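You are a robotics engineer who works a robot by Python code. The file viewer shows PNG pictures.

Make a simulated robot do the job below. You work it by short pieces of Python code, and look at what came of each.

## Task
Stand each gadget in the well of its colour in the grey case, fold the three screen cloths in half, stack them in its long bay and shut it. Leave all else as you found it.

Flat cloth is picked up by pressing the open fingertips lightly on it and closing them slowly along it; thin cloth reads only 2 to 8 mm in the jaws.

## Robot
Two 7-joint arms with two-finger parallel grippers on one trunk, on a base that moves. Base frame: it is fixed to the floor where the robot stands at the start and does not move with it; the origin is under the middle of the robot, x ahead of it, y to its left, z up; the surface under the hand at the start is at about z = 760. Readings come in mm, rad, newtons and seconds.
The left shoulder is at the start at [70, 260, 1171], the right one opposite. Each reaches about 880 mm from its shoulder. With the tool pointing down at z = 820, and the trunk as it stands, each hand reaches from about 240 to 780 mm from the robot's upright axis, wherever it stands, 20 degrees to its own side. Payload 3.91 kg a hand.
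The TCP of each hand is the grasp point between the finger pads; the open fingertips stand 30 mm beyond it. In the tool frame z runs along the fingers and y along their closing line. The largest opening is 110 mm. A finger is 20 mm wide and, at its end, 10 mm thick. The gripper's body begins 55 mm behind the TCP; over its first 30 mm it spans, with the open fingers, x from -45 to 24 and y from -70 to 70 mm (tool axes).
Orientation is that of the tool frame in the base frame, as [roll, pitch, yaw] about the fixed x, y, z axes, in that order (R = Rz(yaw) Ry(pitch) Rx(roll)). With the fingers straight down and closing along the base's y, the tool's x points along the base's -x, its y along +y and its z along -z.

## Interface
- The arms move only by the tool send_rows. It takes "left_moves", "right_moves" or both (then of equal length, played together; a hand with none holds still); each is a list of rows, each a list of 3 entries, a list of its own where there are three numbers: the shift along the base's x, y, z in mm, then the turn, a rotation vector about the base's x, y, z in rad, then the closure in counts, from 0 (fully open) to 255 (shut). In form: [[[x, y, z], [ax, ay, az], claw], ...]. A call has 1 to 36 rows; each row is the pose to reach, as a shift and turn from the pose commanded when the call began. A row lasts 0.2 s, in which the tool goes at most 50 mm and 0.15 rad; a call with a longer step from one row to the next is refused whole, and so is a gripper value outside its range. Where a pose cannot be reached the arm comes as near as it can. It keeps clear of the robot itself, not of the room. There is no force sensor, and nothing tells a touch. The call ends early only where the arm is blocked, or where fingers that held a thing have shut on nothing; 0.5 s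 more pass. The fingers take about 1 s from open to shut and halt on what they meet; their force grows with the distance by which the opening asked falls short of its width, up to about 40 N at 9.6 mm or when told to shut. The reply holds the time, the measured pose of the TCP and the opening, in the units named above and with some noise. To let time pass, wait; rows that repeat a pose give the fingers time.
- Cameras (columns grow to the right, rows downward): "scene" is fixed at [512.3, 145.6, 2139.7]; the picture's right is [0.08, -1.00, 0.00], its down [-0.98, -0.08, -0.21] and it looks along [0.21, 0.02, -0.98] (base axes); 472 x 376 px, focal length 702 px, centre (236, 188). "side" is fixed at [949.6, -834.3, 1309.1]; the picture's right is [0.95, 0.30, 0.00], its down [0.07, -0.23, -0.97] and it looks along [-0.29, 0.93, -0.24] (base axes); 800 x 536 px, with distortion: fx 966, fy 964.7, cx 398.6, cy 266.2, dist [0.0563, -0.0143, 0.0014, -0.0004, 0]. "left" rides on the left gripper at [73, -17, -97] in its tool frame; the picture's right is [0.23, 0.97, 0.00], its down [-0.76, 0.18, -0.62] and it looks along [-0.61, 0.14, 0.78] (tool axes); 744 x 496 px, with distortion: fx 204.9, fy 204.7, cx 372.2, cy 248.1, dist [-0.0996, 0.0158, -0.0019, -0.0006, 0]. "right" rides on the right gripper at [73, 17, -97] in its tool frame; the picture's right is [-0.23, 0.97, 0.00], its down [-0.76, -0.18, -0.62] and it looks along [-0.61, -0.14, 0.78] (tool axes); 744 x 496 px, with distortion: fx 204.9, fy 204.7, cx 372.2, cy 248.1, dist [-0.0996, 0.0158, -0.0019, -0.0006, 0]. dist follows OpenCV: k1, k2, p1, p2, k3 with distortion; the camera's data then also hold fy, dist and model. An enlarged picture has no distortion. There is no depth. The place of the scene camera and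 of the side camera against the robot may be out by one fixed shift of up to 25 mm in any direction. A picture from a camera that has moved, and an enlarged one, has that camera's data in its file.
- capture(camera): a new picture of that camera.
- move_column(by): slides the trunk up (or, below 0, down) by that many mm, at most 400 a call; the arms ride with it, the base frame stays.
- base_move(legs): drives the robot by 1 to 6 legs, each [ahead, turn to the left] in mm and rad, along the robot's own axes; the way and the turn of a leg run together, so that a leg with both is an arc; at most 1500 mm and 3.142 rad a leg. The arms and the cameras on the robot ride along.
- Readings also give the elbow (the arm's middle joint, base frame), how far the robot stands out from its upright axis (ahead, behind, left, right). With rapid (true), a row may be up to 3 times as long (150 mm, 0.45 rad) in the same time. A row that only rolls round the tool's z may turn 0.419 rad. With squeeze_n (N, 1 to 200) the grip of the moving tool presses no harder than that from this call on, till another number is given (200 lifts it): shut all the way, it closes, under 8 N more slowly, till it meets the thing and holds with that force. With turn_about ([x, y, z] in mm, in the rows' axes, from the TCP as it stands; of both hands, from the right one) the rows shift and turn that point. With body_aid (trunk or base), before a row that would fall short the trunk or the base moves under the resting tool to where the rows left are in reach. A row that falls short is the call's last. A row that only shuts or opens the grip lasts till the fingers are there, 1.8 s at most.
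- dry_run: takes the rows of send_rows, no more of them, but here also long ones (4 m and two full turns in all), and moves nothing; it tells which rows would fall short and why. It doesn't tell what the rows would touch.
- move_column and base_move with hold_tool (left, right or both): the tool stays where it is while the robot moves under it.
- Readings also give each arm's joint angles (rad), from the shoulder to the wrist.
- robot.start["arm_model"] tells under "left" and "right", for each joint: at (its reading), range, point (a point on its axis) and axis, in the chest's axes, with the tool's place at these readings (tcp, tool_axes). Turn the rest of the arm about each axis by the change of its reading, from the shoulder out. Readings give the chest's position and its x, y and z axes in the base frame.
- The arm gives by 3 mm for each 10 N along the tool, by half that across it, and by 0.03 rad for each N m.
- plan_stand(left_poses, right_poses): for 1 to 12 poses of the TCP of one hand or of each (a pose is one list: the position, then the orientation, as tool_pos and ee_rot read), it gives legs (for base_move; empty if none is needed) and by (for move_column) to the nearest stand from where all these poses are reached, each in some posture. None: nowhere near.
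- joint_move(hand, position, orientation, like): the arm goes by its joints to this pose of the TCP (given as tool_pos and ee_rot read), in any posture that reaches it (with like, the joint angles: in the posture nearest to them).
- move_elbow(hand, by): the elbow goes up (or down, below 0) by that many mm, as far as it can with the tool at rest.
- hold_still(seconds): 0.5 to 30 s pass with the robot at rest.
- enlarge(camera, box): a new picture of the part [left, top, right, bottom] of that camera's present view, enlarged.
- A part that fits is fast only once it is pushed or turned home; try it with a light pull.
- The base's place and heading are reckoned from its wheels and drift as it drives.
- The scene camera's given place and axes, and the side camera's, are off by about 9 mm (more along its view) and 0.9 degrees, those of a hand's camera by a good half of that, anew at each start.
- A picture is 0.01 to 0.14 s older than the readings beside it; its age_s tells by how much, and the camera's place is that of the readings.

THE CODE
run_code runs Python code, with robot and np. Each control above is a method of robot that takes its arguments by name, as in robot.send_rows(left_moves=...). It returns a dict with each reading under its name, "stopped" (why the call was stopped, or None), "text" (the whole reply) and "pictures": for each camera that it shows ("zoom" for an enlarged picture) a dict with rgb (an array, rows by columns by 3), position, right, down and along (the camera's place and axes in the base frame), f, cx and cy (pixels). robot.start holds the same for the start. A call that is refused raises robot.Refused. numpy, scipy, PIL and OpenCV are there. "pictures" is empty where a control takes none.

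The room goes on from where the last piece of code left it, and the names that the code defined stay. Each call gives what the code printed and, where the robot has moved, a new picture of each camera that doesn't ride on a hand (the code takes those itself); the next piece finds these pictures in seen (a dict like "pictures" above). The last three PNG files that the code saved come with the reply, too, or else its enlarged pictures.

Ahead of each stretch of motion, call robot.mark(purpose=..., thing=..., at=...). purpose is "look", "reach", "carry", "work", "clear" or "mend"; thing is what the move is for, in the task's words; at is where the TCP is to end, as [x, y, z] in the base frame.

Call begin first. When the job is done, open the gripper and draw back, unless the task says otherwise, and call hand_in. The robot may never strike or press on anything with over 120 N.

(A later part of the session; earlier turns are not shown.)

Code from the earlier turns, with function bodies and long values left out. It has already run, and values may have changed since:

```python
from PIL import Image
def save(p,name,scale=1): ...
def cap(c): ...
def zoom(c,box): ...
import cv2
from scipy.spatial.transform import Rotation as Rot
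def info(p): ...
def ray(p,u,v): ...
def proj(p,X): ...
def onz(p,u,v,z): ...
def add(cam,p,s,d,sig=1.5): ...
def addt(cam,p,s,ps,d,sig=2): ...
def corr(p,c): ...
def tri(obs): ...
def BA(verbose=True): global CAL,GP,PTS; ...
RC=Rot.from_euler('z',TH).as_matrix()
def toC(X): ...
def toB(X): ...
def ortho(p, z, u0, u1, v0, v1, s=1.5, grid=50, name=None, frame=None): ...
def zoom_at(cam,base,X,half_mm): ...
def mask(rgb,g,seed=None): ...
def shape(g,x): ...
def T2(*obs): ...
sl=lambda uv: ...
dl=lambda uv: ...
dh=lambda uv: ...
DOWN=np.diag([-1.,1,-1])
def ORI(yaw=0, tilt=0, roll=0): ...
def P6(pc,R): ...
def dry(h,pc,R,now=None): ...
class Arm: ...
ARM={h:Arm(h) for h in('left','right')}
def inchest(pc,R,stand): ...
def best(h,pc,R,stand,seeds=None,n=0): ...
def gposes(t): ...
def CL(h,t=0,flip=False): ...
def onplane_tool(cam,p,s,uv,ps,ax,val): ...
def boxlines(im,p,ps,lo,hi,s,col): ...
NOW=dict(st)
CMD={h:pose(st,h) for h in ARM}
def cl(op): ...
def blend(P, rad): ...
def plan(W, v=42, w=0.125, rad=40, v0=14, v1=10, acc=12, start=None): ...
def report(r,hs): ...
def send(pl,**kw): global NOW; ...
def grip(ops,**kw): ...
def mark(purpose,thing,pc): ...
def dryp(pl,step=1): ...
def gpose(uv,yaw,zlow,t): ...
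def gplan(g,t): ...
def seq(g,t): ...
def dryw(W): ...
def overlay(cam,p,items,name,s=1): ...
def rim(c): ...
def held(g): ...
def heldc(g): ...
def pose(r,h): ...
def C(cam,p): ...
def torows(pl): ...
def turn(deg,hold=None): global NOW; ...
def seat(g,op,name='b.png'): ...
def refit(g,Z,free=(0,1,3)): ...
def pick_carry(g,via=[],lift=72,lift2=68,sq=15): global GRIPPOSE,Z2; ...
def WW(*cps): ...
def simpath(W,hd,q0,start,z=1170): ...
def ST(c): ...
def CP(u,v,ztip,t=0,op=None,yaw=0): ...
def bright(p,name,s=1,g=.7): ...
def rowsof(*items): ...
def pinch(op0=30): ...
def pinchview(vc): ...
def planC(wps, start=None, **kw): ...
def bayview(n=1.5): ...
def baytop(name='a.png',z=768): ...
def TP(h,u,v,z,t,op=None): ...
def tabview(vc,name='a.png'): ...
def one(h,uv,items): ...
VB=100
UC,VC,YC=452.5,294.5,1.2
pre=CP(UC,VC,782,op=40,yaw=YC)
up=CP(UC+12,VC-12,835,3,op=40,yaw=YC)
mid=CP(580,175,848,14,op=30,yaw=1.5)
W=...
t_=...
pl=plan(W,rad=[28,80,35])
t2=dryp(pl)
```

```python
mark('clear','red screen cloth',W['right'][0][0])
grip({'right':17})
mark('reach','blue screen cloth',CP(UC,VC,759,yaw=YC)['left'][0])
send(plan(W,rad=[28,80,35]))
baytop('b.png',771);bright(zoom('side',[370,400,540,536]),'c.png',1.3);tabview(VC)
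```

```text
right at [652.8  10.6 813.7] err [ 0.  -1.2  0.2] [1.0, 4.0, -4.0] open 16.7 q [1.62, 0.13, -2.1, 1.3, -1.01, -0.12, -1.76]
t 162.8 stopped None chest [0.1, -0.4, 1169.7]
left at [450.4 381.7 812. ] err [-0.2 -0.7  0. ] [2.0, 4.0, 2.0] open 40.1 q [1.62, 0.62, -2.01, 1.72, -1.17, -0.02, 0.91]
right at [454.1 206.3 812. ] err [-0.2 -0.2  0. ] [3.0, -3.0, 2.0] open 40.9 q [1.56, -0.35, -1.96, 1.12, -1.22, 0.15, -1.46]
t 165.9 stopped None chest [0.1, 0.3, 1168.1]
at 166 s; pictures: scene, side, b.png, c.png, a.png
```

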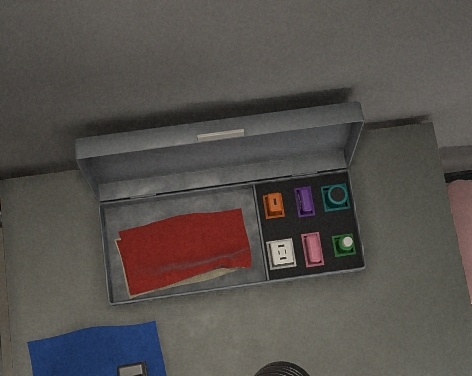

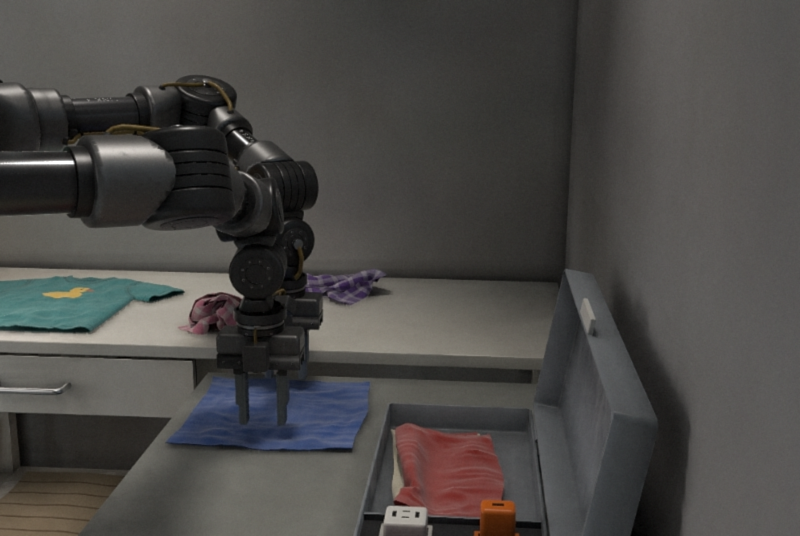

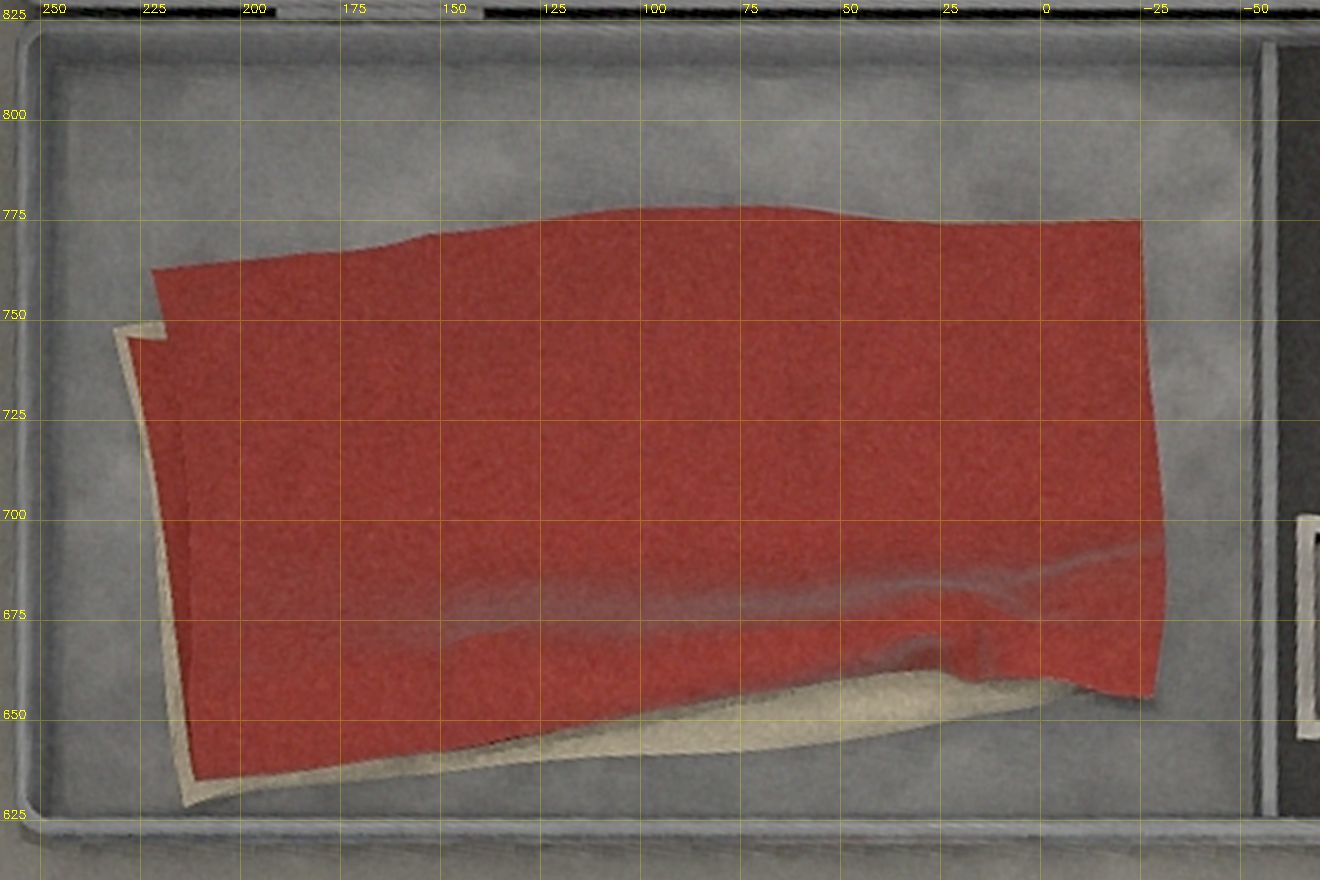

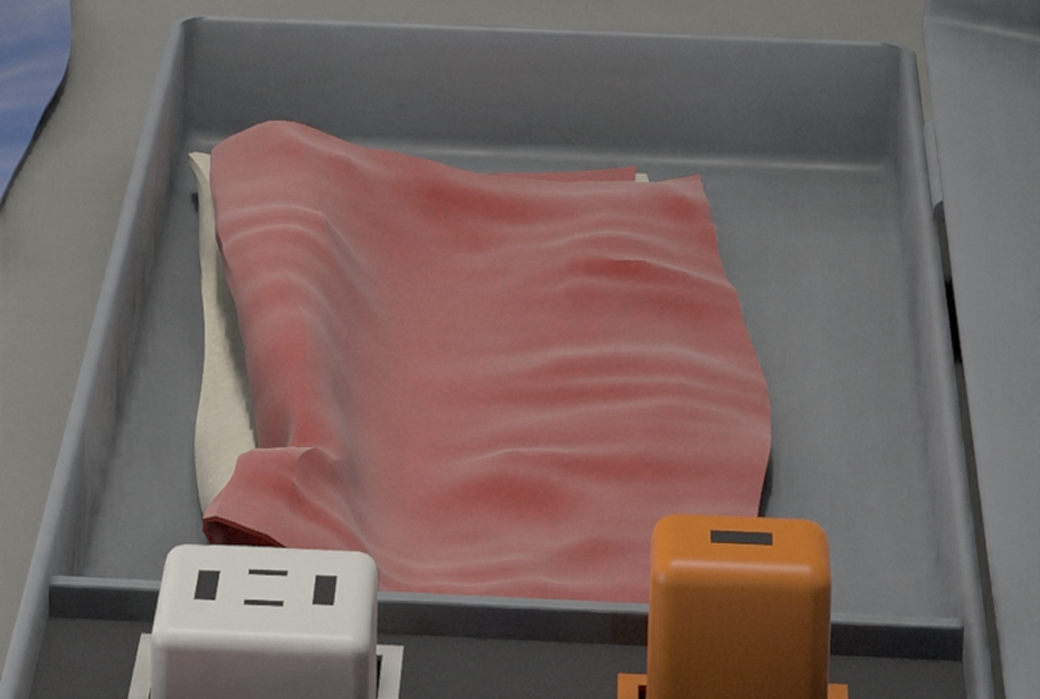

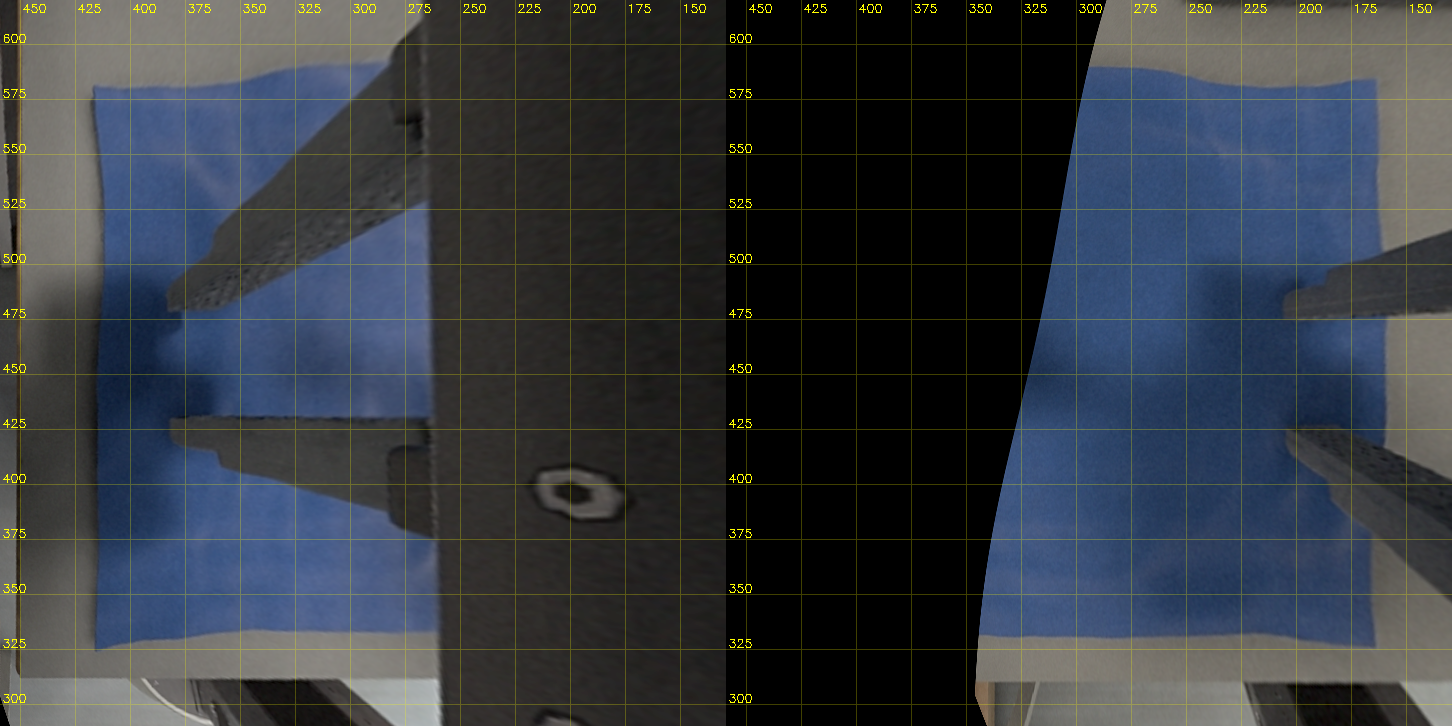

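```python
UC,VC,YC=453.5,293,0.9
send(plan(WW(CP(UC,VC,759.2,yaw=YC)),v=12,v0=10,v1=3))
mark('work','fold blue screen cloth',CP(UC,VC,759,yaw=YC)['left'][0])
send({h:[(*CMD[h],cl(o)) for o in (34,28,21,14,7,0)] for h in ARM})
pinchview(VC)
```

```text
left at [451.8 380.7 791.3] err [-0.4 -0.3  2.1] [7.0, 2.0, -2.0] open 40.1 q [1.58, 0.6, -2.03, 1.68, -1.12, -0.04, 0.88]
right at [454.4 204.6 791.6] err [-0.4 -0.4  2.4] [1.0, -3.0, 0.0] open 38.2 q [1.51, -0.36, -1.99, 1.07, -1.19, 0.13, -1.48]
t 167.2 stopped None chest [-0.7, -0.4, 1173.3]
left at [452.  380.4 791.3] err [-0.1 -0.6  2.1] [3.0, -6.0, -4.0] open 2.5 q [1.58, 0.61, -2.03, 1.68, -1.11, -0.05, 0.87]
right at [454.8 204.9 791.6] err [-0.1 -0.1  2.4] [3.0, -5.0, 1.0] open 2.3 q [1.51, -0.36, -1.99, 1.07, -1.19, 0.13, -1.48]
t 174.4 stopped None chest [-0.4, -0.4, 1173.1]
at 174 s; pictures: scene, side, a.png, b.png, c.png
```

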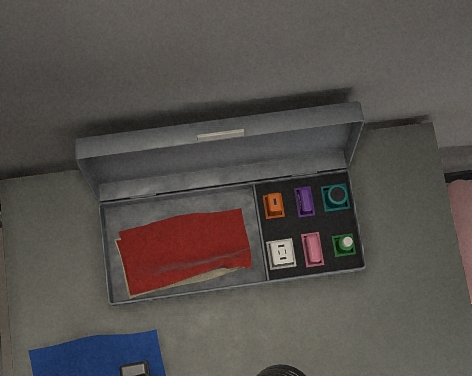

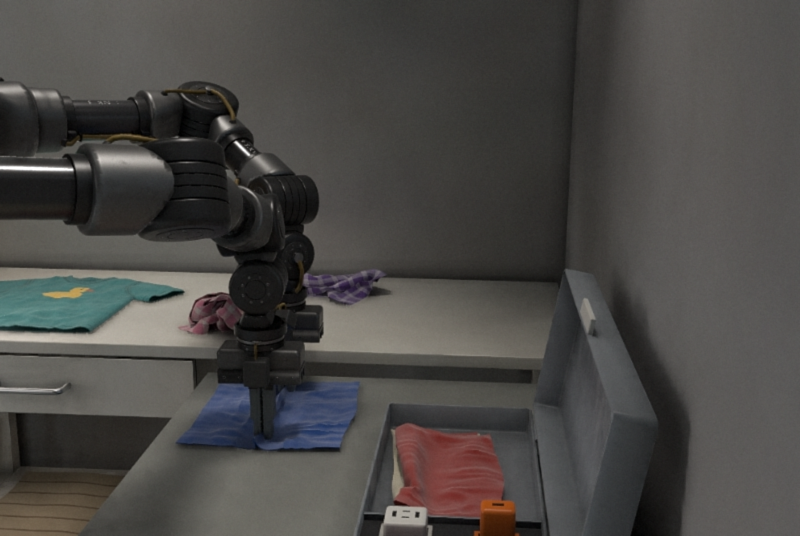

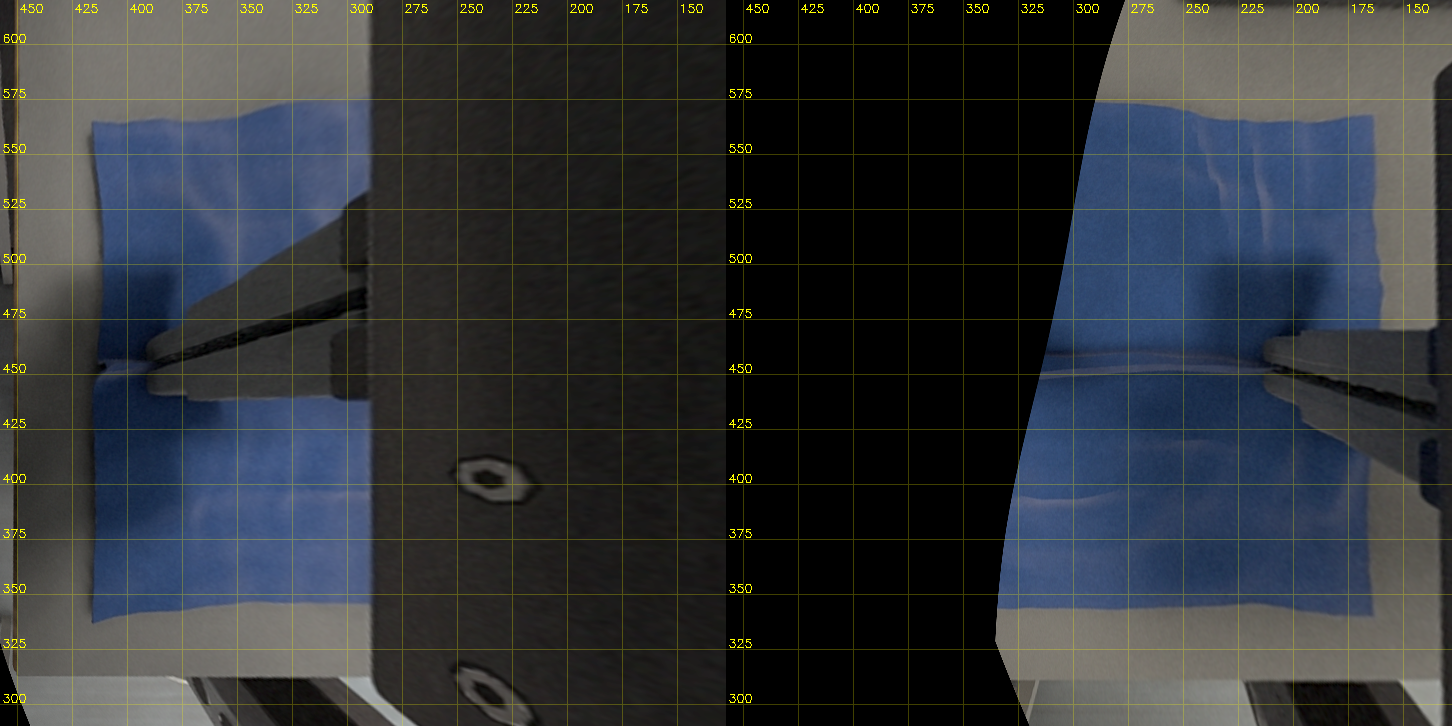

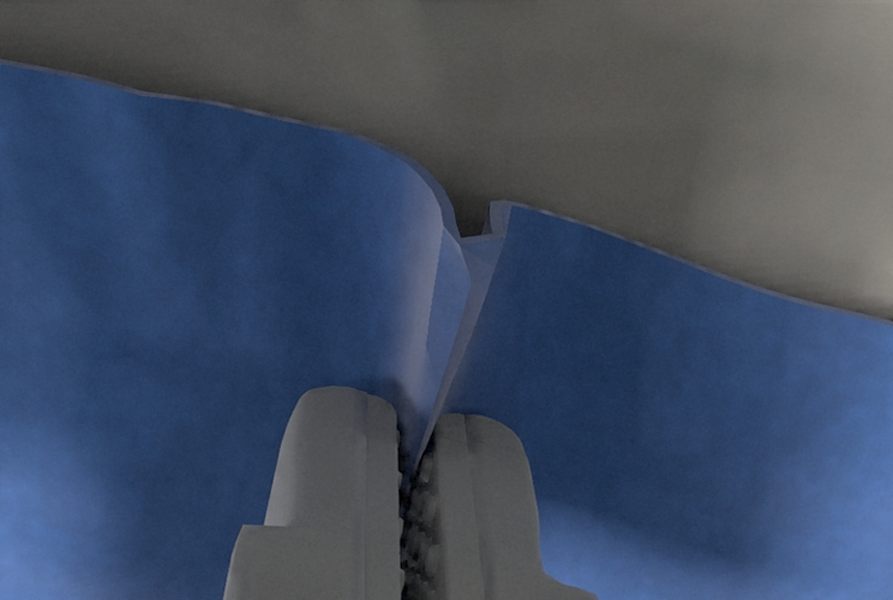

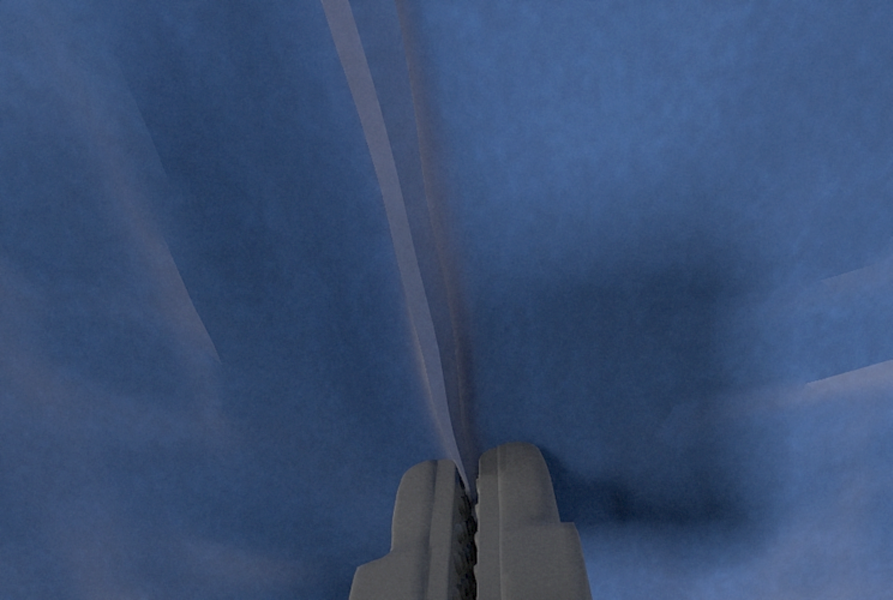

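```python
VB=100
pl=planC([(UC,VC,875,0,YC,None),(490,265,938,2,1,None),(675,VB+5,940,18,2,None),(779,VB,896,38,2,None)],rad=[35,50,50],v=30,v0=7,v1=6,acc=5);t_=dryp(pl);print(len(pl['left']),t_);assert 'short' not in t_
mark('work','fold blue screen cloth',CP(490,265,938)['left'][0])
k=next(i for i,(p,R,c) in enumerate(pl['left']) if p[2]>955)
mark('carry','blue screen cloth',CP(661,VB,791,18,yaw=3)['left'][0])
send(pl)
bayview(1.3)
```

```text
23 every row is in reach
left at [757.6 186.9 919.8] err [ 0.2 -0.4  0.2] [1.0, -3.0, -2.0] open 2.3 q [1.67, -0.08, -2.09, 0.83, -0.78, -0.07, 0.87]
right at [763.6  10.9 919.7] err [-0.  -0.6  0.1] [-1.0, -4.0, -2.0] open 2.3 q [1.76, 0.11, -2.16, 1.16, -0.92, -0.25, -1.87]
t 179.5 stopped None chest [0.2, 0.2, 1169.5]
at 180 s; pictures: scene, side, a.png, b.png
```

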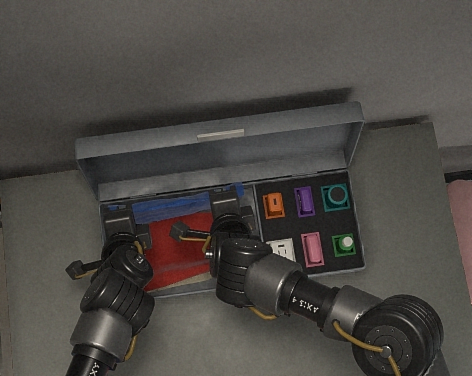

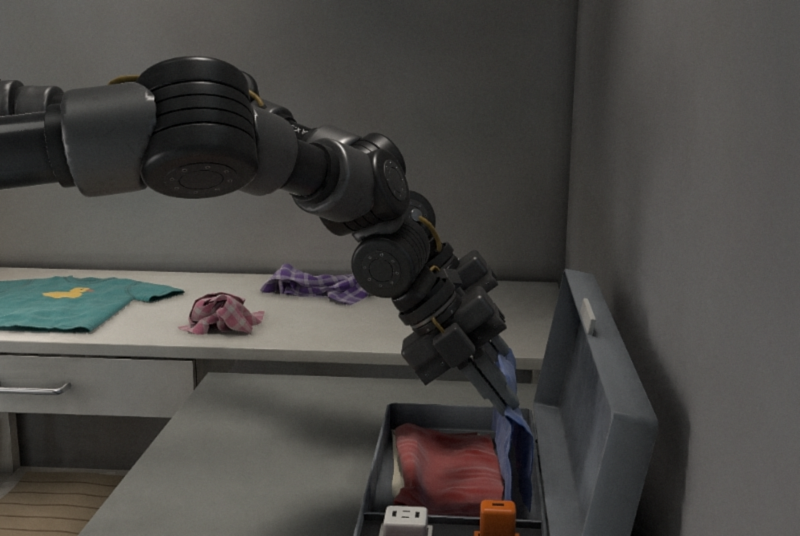

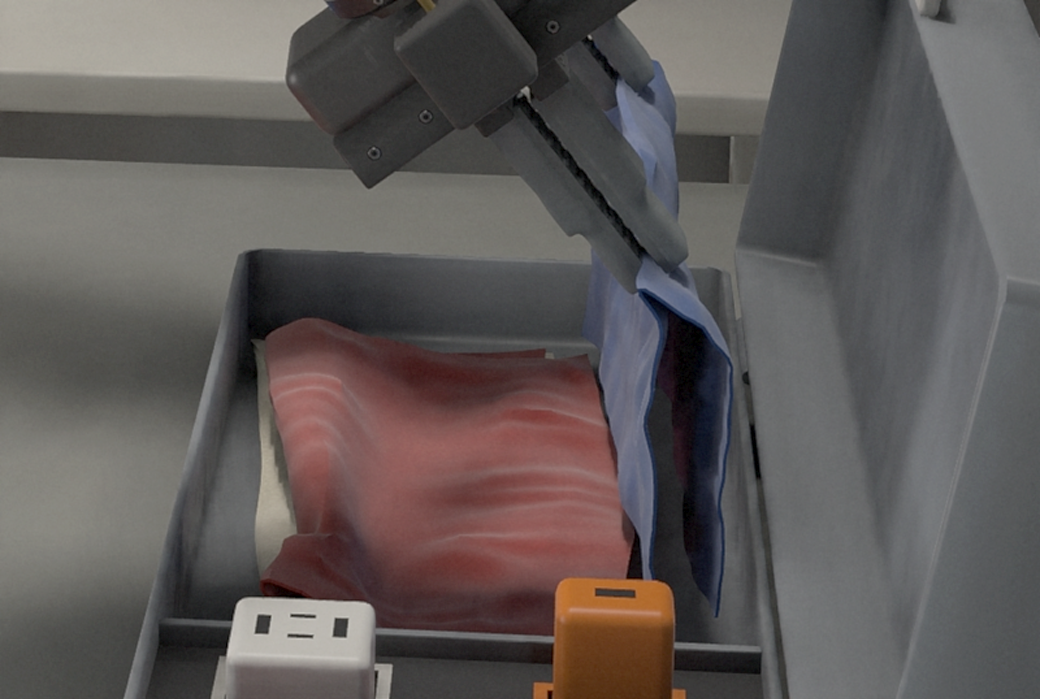

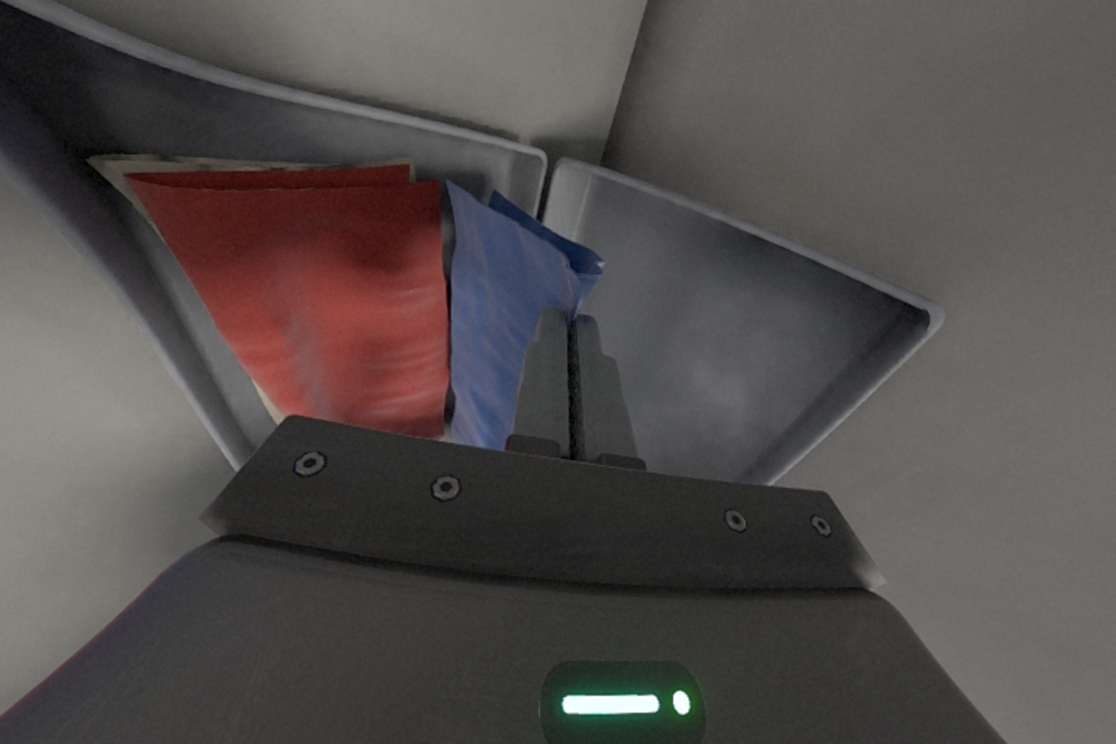

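```python
send(planC([(752,VB,876,35,2.5,None),(712,VB,839,30,3,None)],rad=[20],v=16,v0=10,v1=10))
bayview(1.3)
```

```text
left at [692.6 186.4 864.8] err [ 0.2 -0.7 -0.2] [3.0, 5.0, -1.0] open 2.3 q [1.65, -0.0, -2.09, 1.08, -0.86, -0.13, 1.0]
right at [701.9  10.7 865.6] err [ 0.3 -0.6  0.6] [1.0, 2.0, -1.0] open 2.3 q [1.71, 0.14, -2.13, 1.32, -0.96, -0.25, -1.78]
t 183.1 stopped None chest [0.3, 0.1, 1168.8]
at 183 s; pictures: scene, side, a.png, b.png
```

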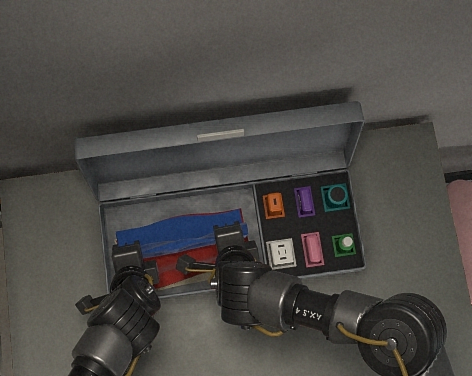

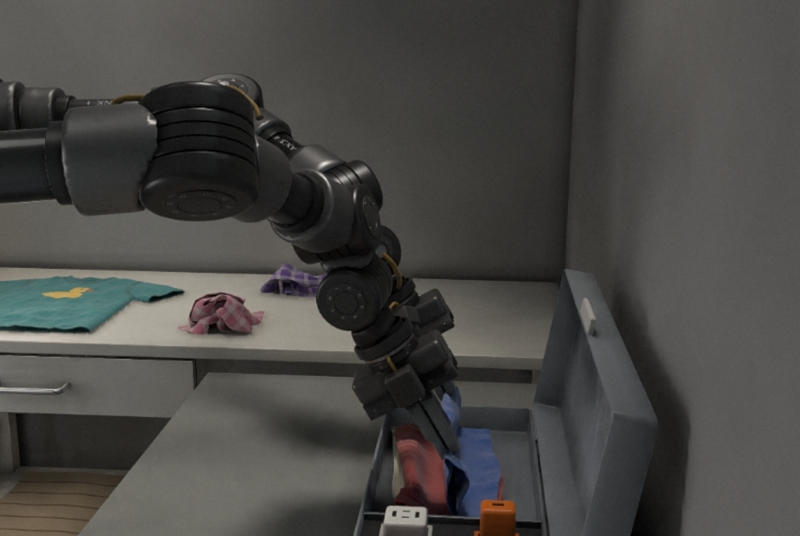

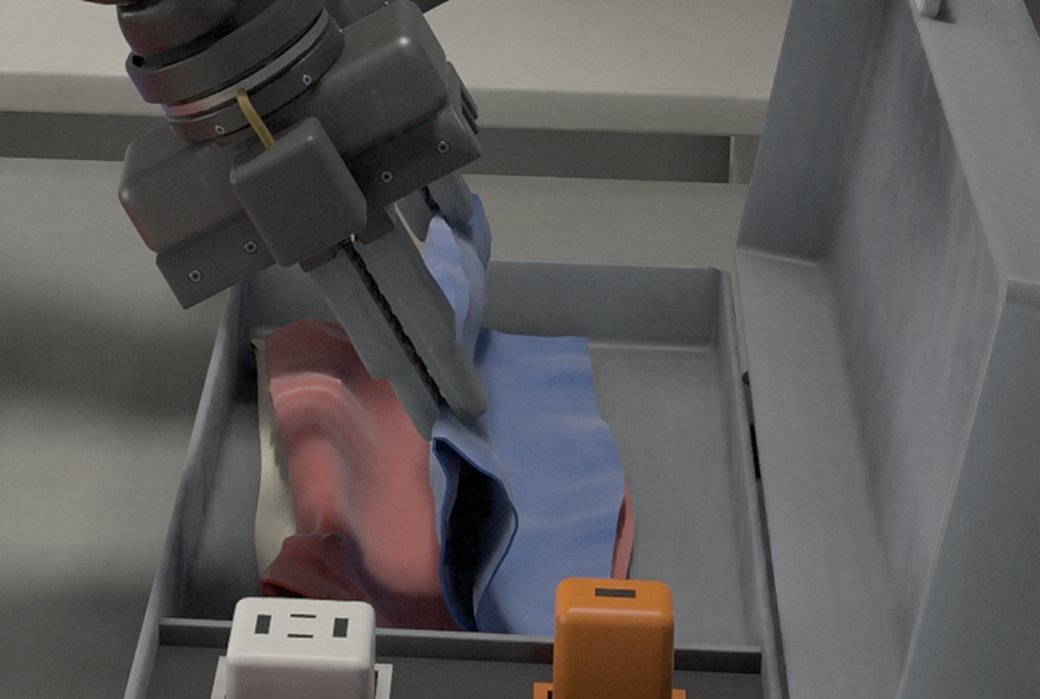

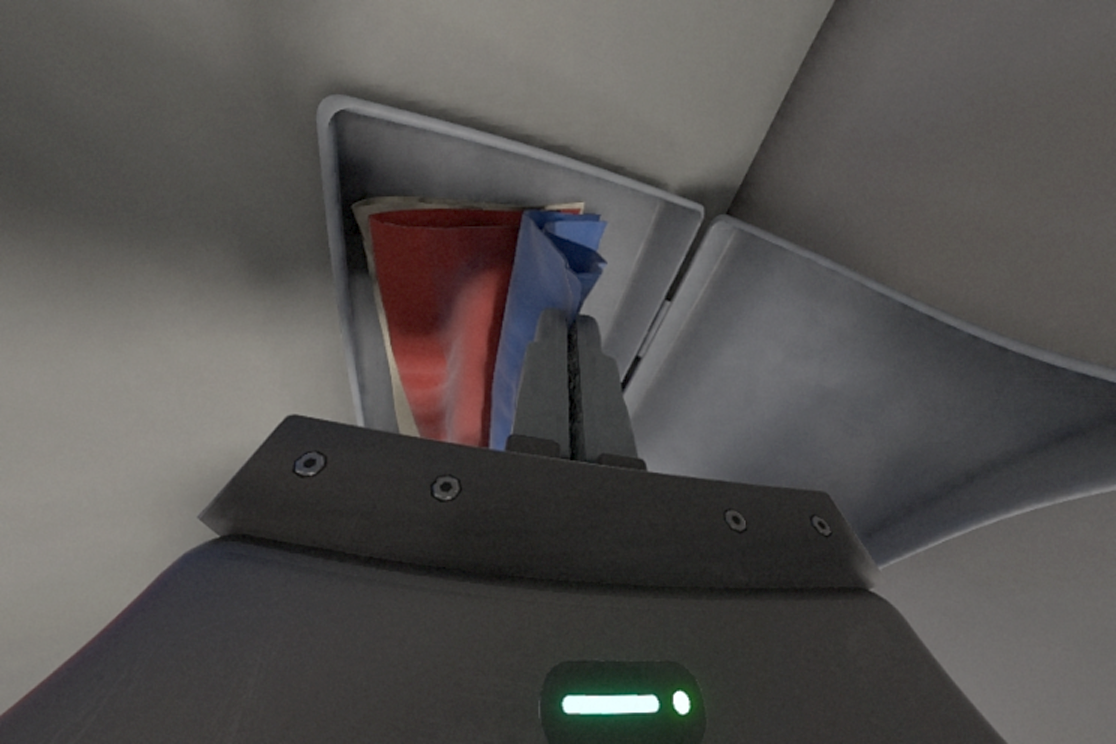

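```python
send(planC([(680,VB,806,24,3,None),(662,VB,792,20,3,None)],rad=[12],v=15,v0=10,v1=6))
mark('clear','blue screen cloth',CP(640,VB,850,16)['left'][0])
grip({'left':18,'right':18})
baytop('c.png',775);bayview(1.3)
```

```text
left at [647.  186.7 820. ] err [-0.1 -0.6 -0.2] [0.0, -1.0, -1.0] open 2.3 q [1.6, 0.01, -2.08, 1.11, -0.93, -0.05, 1.01]
right at [657.   10.8 819.8] err [ 0.6 -0.8 -0.4] [-2.0, 1.0, 1.0] open 2.3 q [1.64, 0.13, -2.11, 1.33, -1.0, -0.15, -1.77]
t 185.3 stopped None chest [0.3, 0.1, 1168.8]
left at [647.4 186.8 819.7] err [ 0.2 -0.5 -0.5] [0.0, -1.0, -1.0] open 18.4 q [1.6, 0.01, -2.08, 1.1, -0.93, -0.05, 1.01]
right at [656.2  11.  819.6] err [-0.2 -0.5 -0.6] [-2.0, 1.0, 1.0] open 18.4 q [1.64, 0.13, -2.11, 1.33, -1.0, -0.15, -1.76]
t 185.8 stopped None chest [0.3, 0.1, 1168.8]
at 186 s; pictures: scene, side, c.png, a.png, b.png
```

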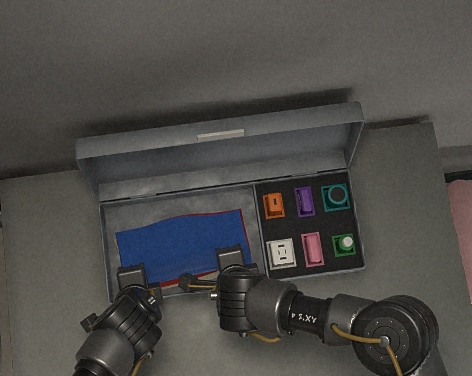

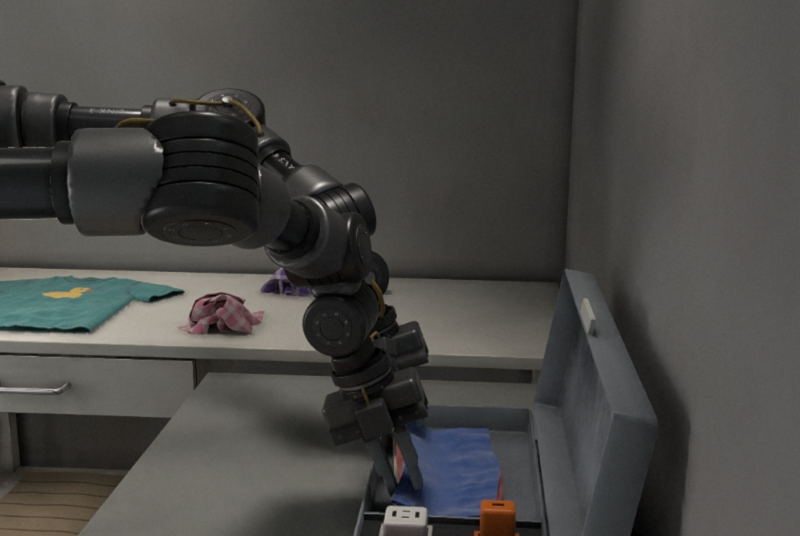

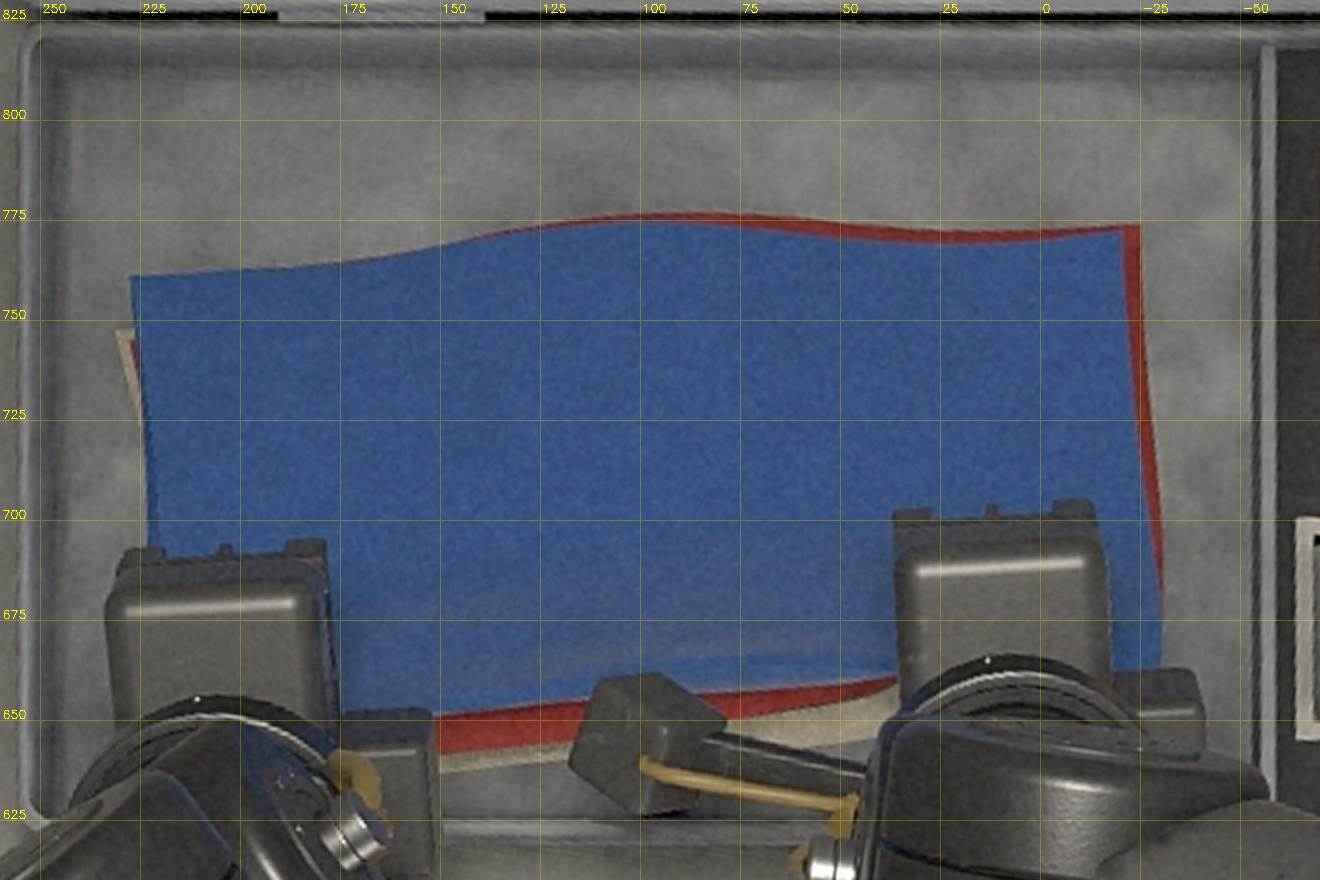

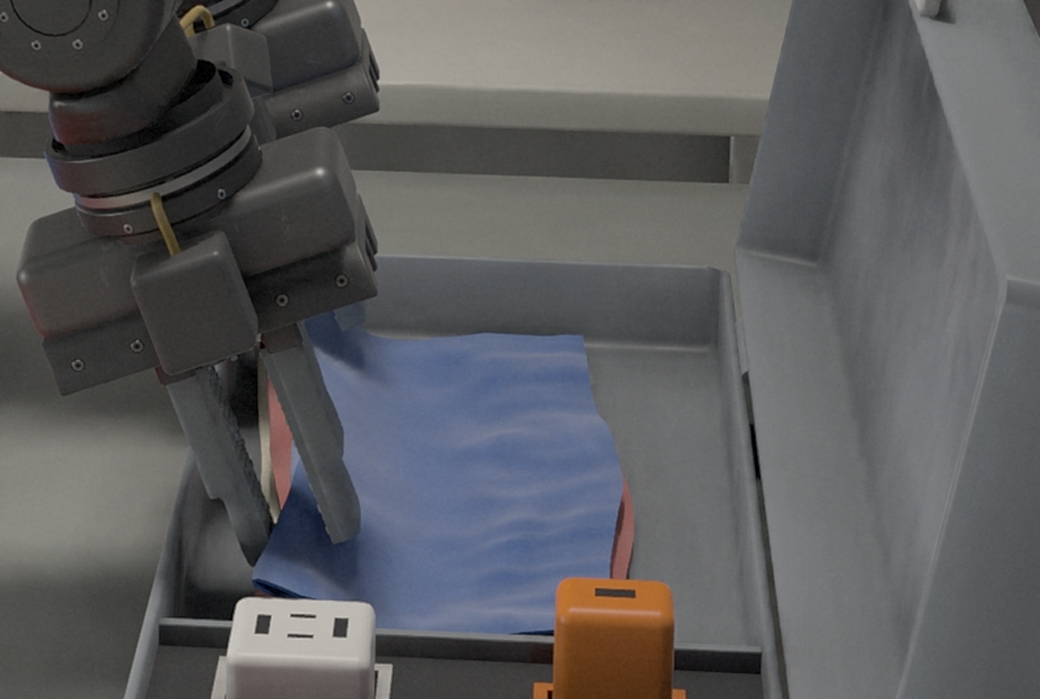

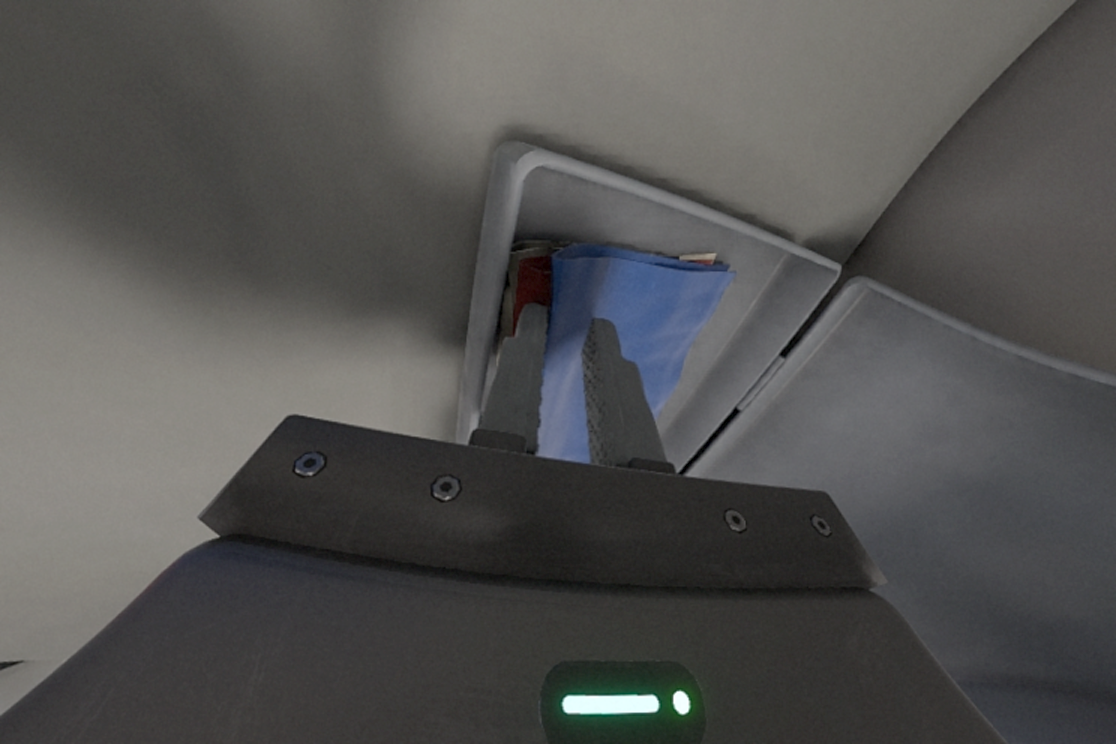

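```python
HU,HZ=821.5,800.5;TH0=100.1;PA,PB=216.,1.8;VT=0.7
def lidpt(th,a_=PA,b_=PB):
    t=np.radians(th);return np.array([HU-a_*np.cos(t)+b_*np.sin(t),VT,HZ+a_*np.sin(t)+b_*np.cos(t)])
def LR(t): return RC@Rot.from_euler('y',-np.radians(t)).as_matrix()@Rot.from_euler('z',np.pi).as_matrix()@DOWN
def LP(th,back=0,op=None,t0=42,t1=65):
    R=LR(t1+(t0-t1)*th/TH0);Rc=RC.T@R
    return (lidpt(th)-Rc@np.array([-2,0,22.5+back]),R,op)
print(lidpt(TH0,221,1.5),LP(TH0)[0],LP(0)[0])
midR=RC@Rot.from_euler('y',-np.radians(30)).as_matrix()@Rot.from_euler('z',np.radians(-140)).as_matrix()@DOWN
lc=toC(CMD['left'][0]);rc=toC(CMD['right'][0]);Rl=CL('left',8)
W={'right':[(rc+[-6,0,55],CMD['right'][1],None),(np.array([700,4,1000.]),midR,70),LP(TH0,85,104),LP(TH0,40,104)],
   'left':[(lc+[-10,6,55],CMD['left'][1],None),(np.array([560,280,915.]),CL('left',14),None),(np.array([490,330,930.]),Rl,None),(np.array([470,340,932.]),Rl,None)]}
pl=plan(W,rad=[25,80,40]);print(len(pl['left']),dryp(pl))
arc=[LP(th) for th in np.linspace(TH0,0,11)]
print(dryw({'right':W['right']+arc+[LP(0,60)],'left':W['left']+[W['left'][-1]]*12}))
print(simpath({'right':W['right']+arc},11.5,{'right':np.array(NOW['right_joint angles'])},None))
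```

```text
[ 861.7    0.7 1017.8] [ 847.6    0.7 1030.9] [586.    0.7 813.6]
19 every row is in reach
right hand would fall short: row 15, 16 (row 15: joint 3, 5 at its end (1 is at the shoulder); short by 38.0 mm and 0.052 rad; another posture of the arm reaches the last pose; with body_aid the robot looks for a place from which the rows are in reach)
{'right': (-21.0, 28, 29, [1.57, -0.23, -2.55, 1.69, -1.45, -0.98, 0.99])}
at 186 s; pictures: scene, side
```

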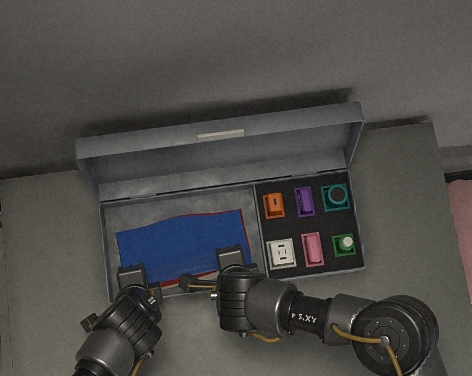

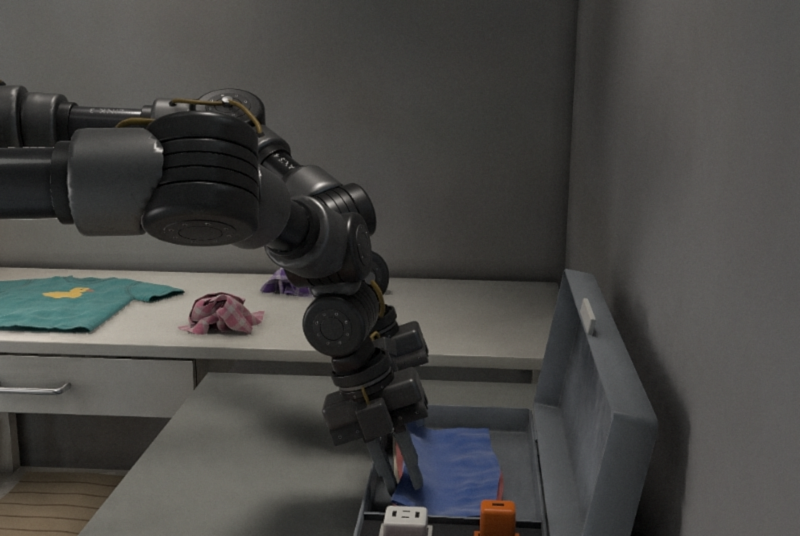

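```python
PA=216.5
def LP(th,back=0,op=None,t0=42,t1=50):
    R=LR(t1+(t0-t1)*th/TH0);Rc=RC.T@R
    return (lidpt(th,PA,PB)-Rc@np.array([0,0,22.5+back]),R,op)
W['right'][2:]=[LP(TH0,85,104),LP(TH0,35,104)]
for t1 in(42,48,54):
    arc=[LP(th,t1=t1) for th in np.linspace(TH0,-1,11)]
    print(t1,dryw({'right':W['right']+arc+[(arc[-1][0]+[-35,0,60],LR(t1-8),None)],'left':W['left']+[W['left'][-1]]*12}))
    print(simpath({'right':W['right']+arc},11.5,{'right':np.array(NOW['right_joint angles'])},None))
```

```text
42 every row is in reach
{'right': (0.2, 28, 29, [1.57, 0.1, -2.12, 1.74, -1.27, -0.8, 0.35])}
48 every row is in reach
{'right': (0.14, 28, 29, [1.56, 0.04, -2.2, 1.75, -1.33, -0.89, 0.51])}
54 every row is in reach
{'right': (0.06, 28, 29, [1.56, -0.06, -2.31, 1.75, -1.4, -0.96, 0.71])}
at 186 s; pictures: scene, side
```

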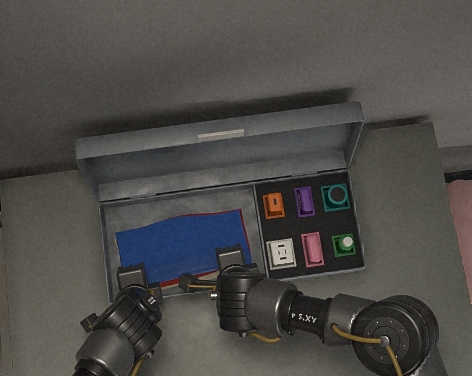

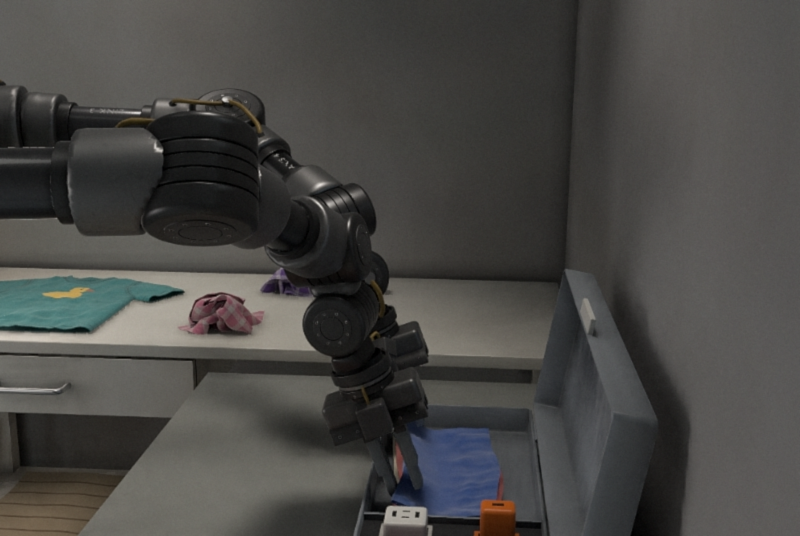

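```python
mark('reach','lid of the grey case',LP(TH0)[0])
send(plan(W,rad=[25,80,40]))
def lidover(cam,Z,th,name,s=1.5):
    im=np.clip(255*(cv2.resize(Z['rgb'],None,fx=s,fy=s,interpolation=cv2.INTER_CUBIC)/255.)**.75,0,255).astype(np.uint8);q=C(cam,Z)
    P=np.array([lidpt(th,a_,b_)+[0,dv,0] for a_ in(203,221) for b_ in(-1.5,4.5) for dv in(-40,40)])
    uv=proj(q,toB(P))*s
    for i in range(8):
        for j in range(i):
            if bin(i^j).count('1')==1: cv2.line(im,tuple(uv[i].astype(int).tolist()),tuple(uv[j].astype(int).tolist()),(255,255,0),1)
    Image.fromarray(im).save(name)
lidover('right',zoom('right',[240,120,500,300]),TH0,'a.png');lidover('side',zoom('side',[500,220,660,360]),TH0,'b.png')
bright(cap('right'),'c.png',1.5)
```

```text
right at [ 822.8    0.7 1056. ] err [ 0.  -0.  -0.1] [-3.0, 3.0, -3.0] open 103.3 q [1.82, 0.08, -1.84, 0.79, -1.11, -0.23, -0.67]
left at [470.  339.1 932.2] err [-0.  -0.9  0.2] [-0.0, 2.0, -0.0] open 18.4 q [1.91, 0.58, -2.02, 1.92, -1.17, 0.05, 1.11]
t 190.2 stopped None chest [0.1, 0.2, 1169.5]
at 190 s; pictures: scene, side, a.png, b.png, c.png
```

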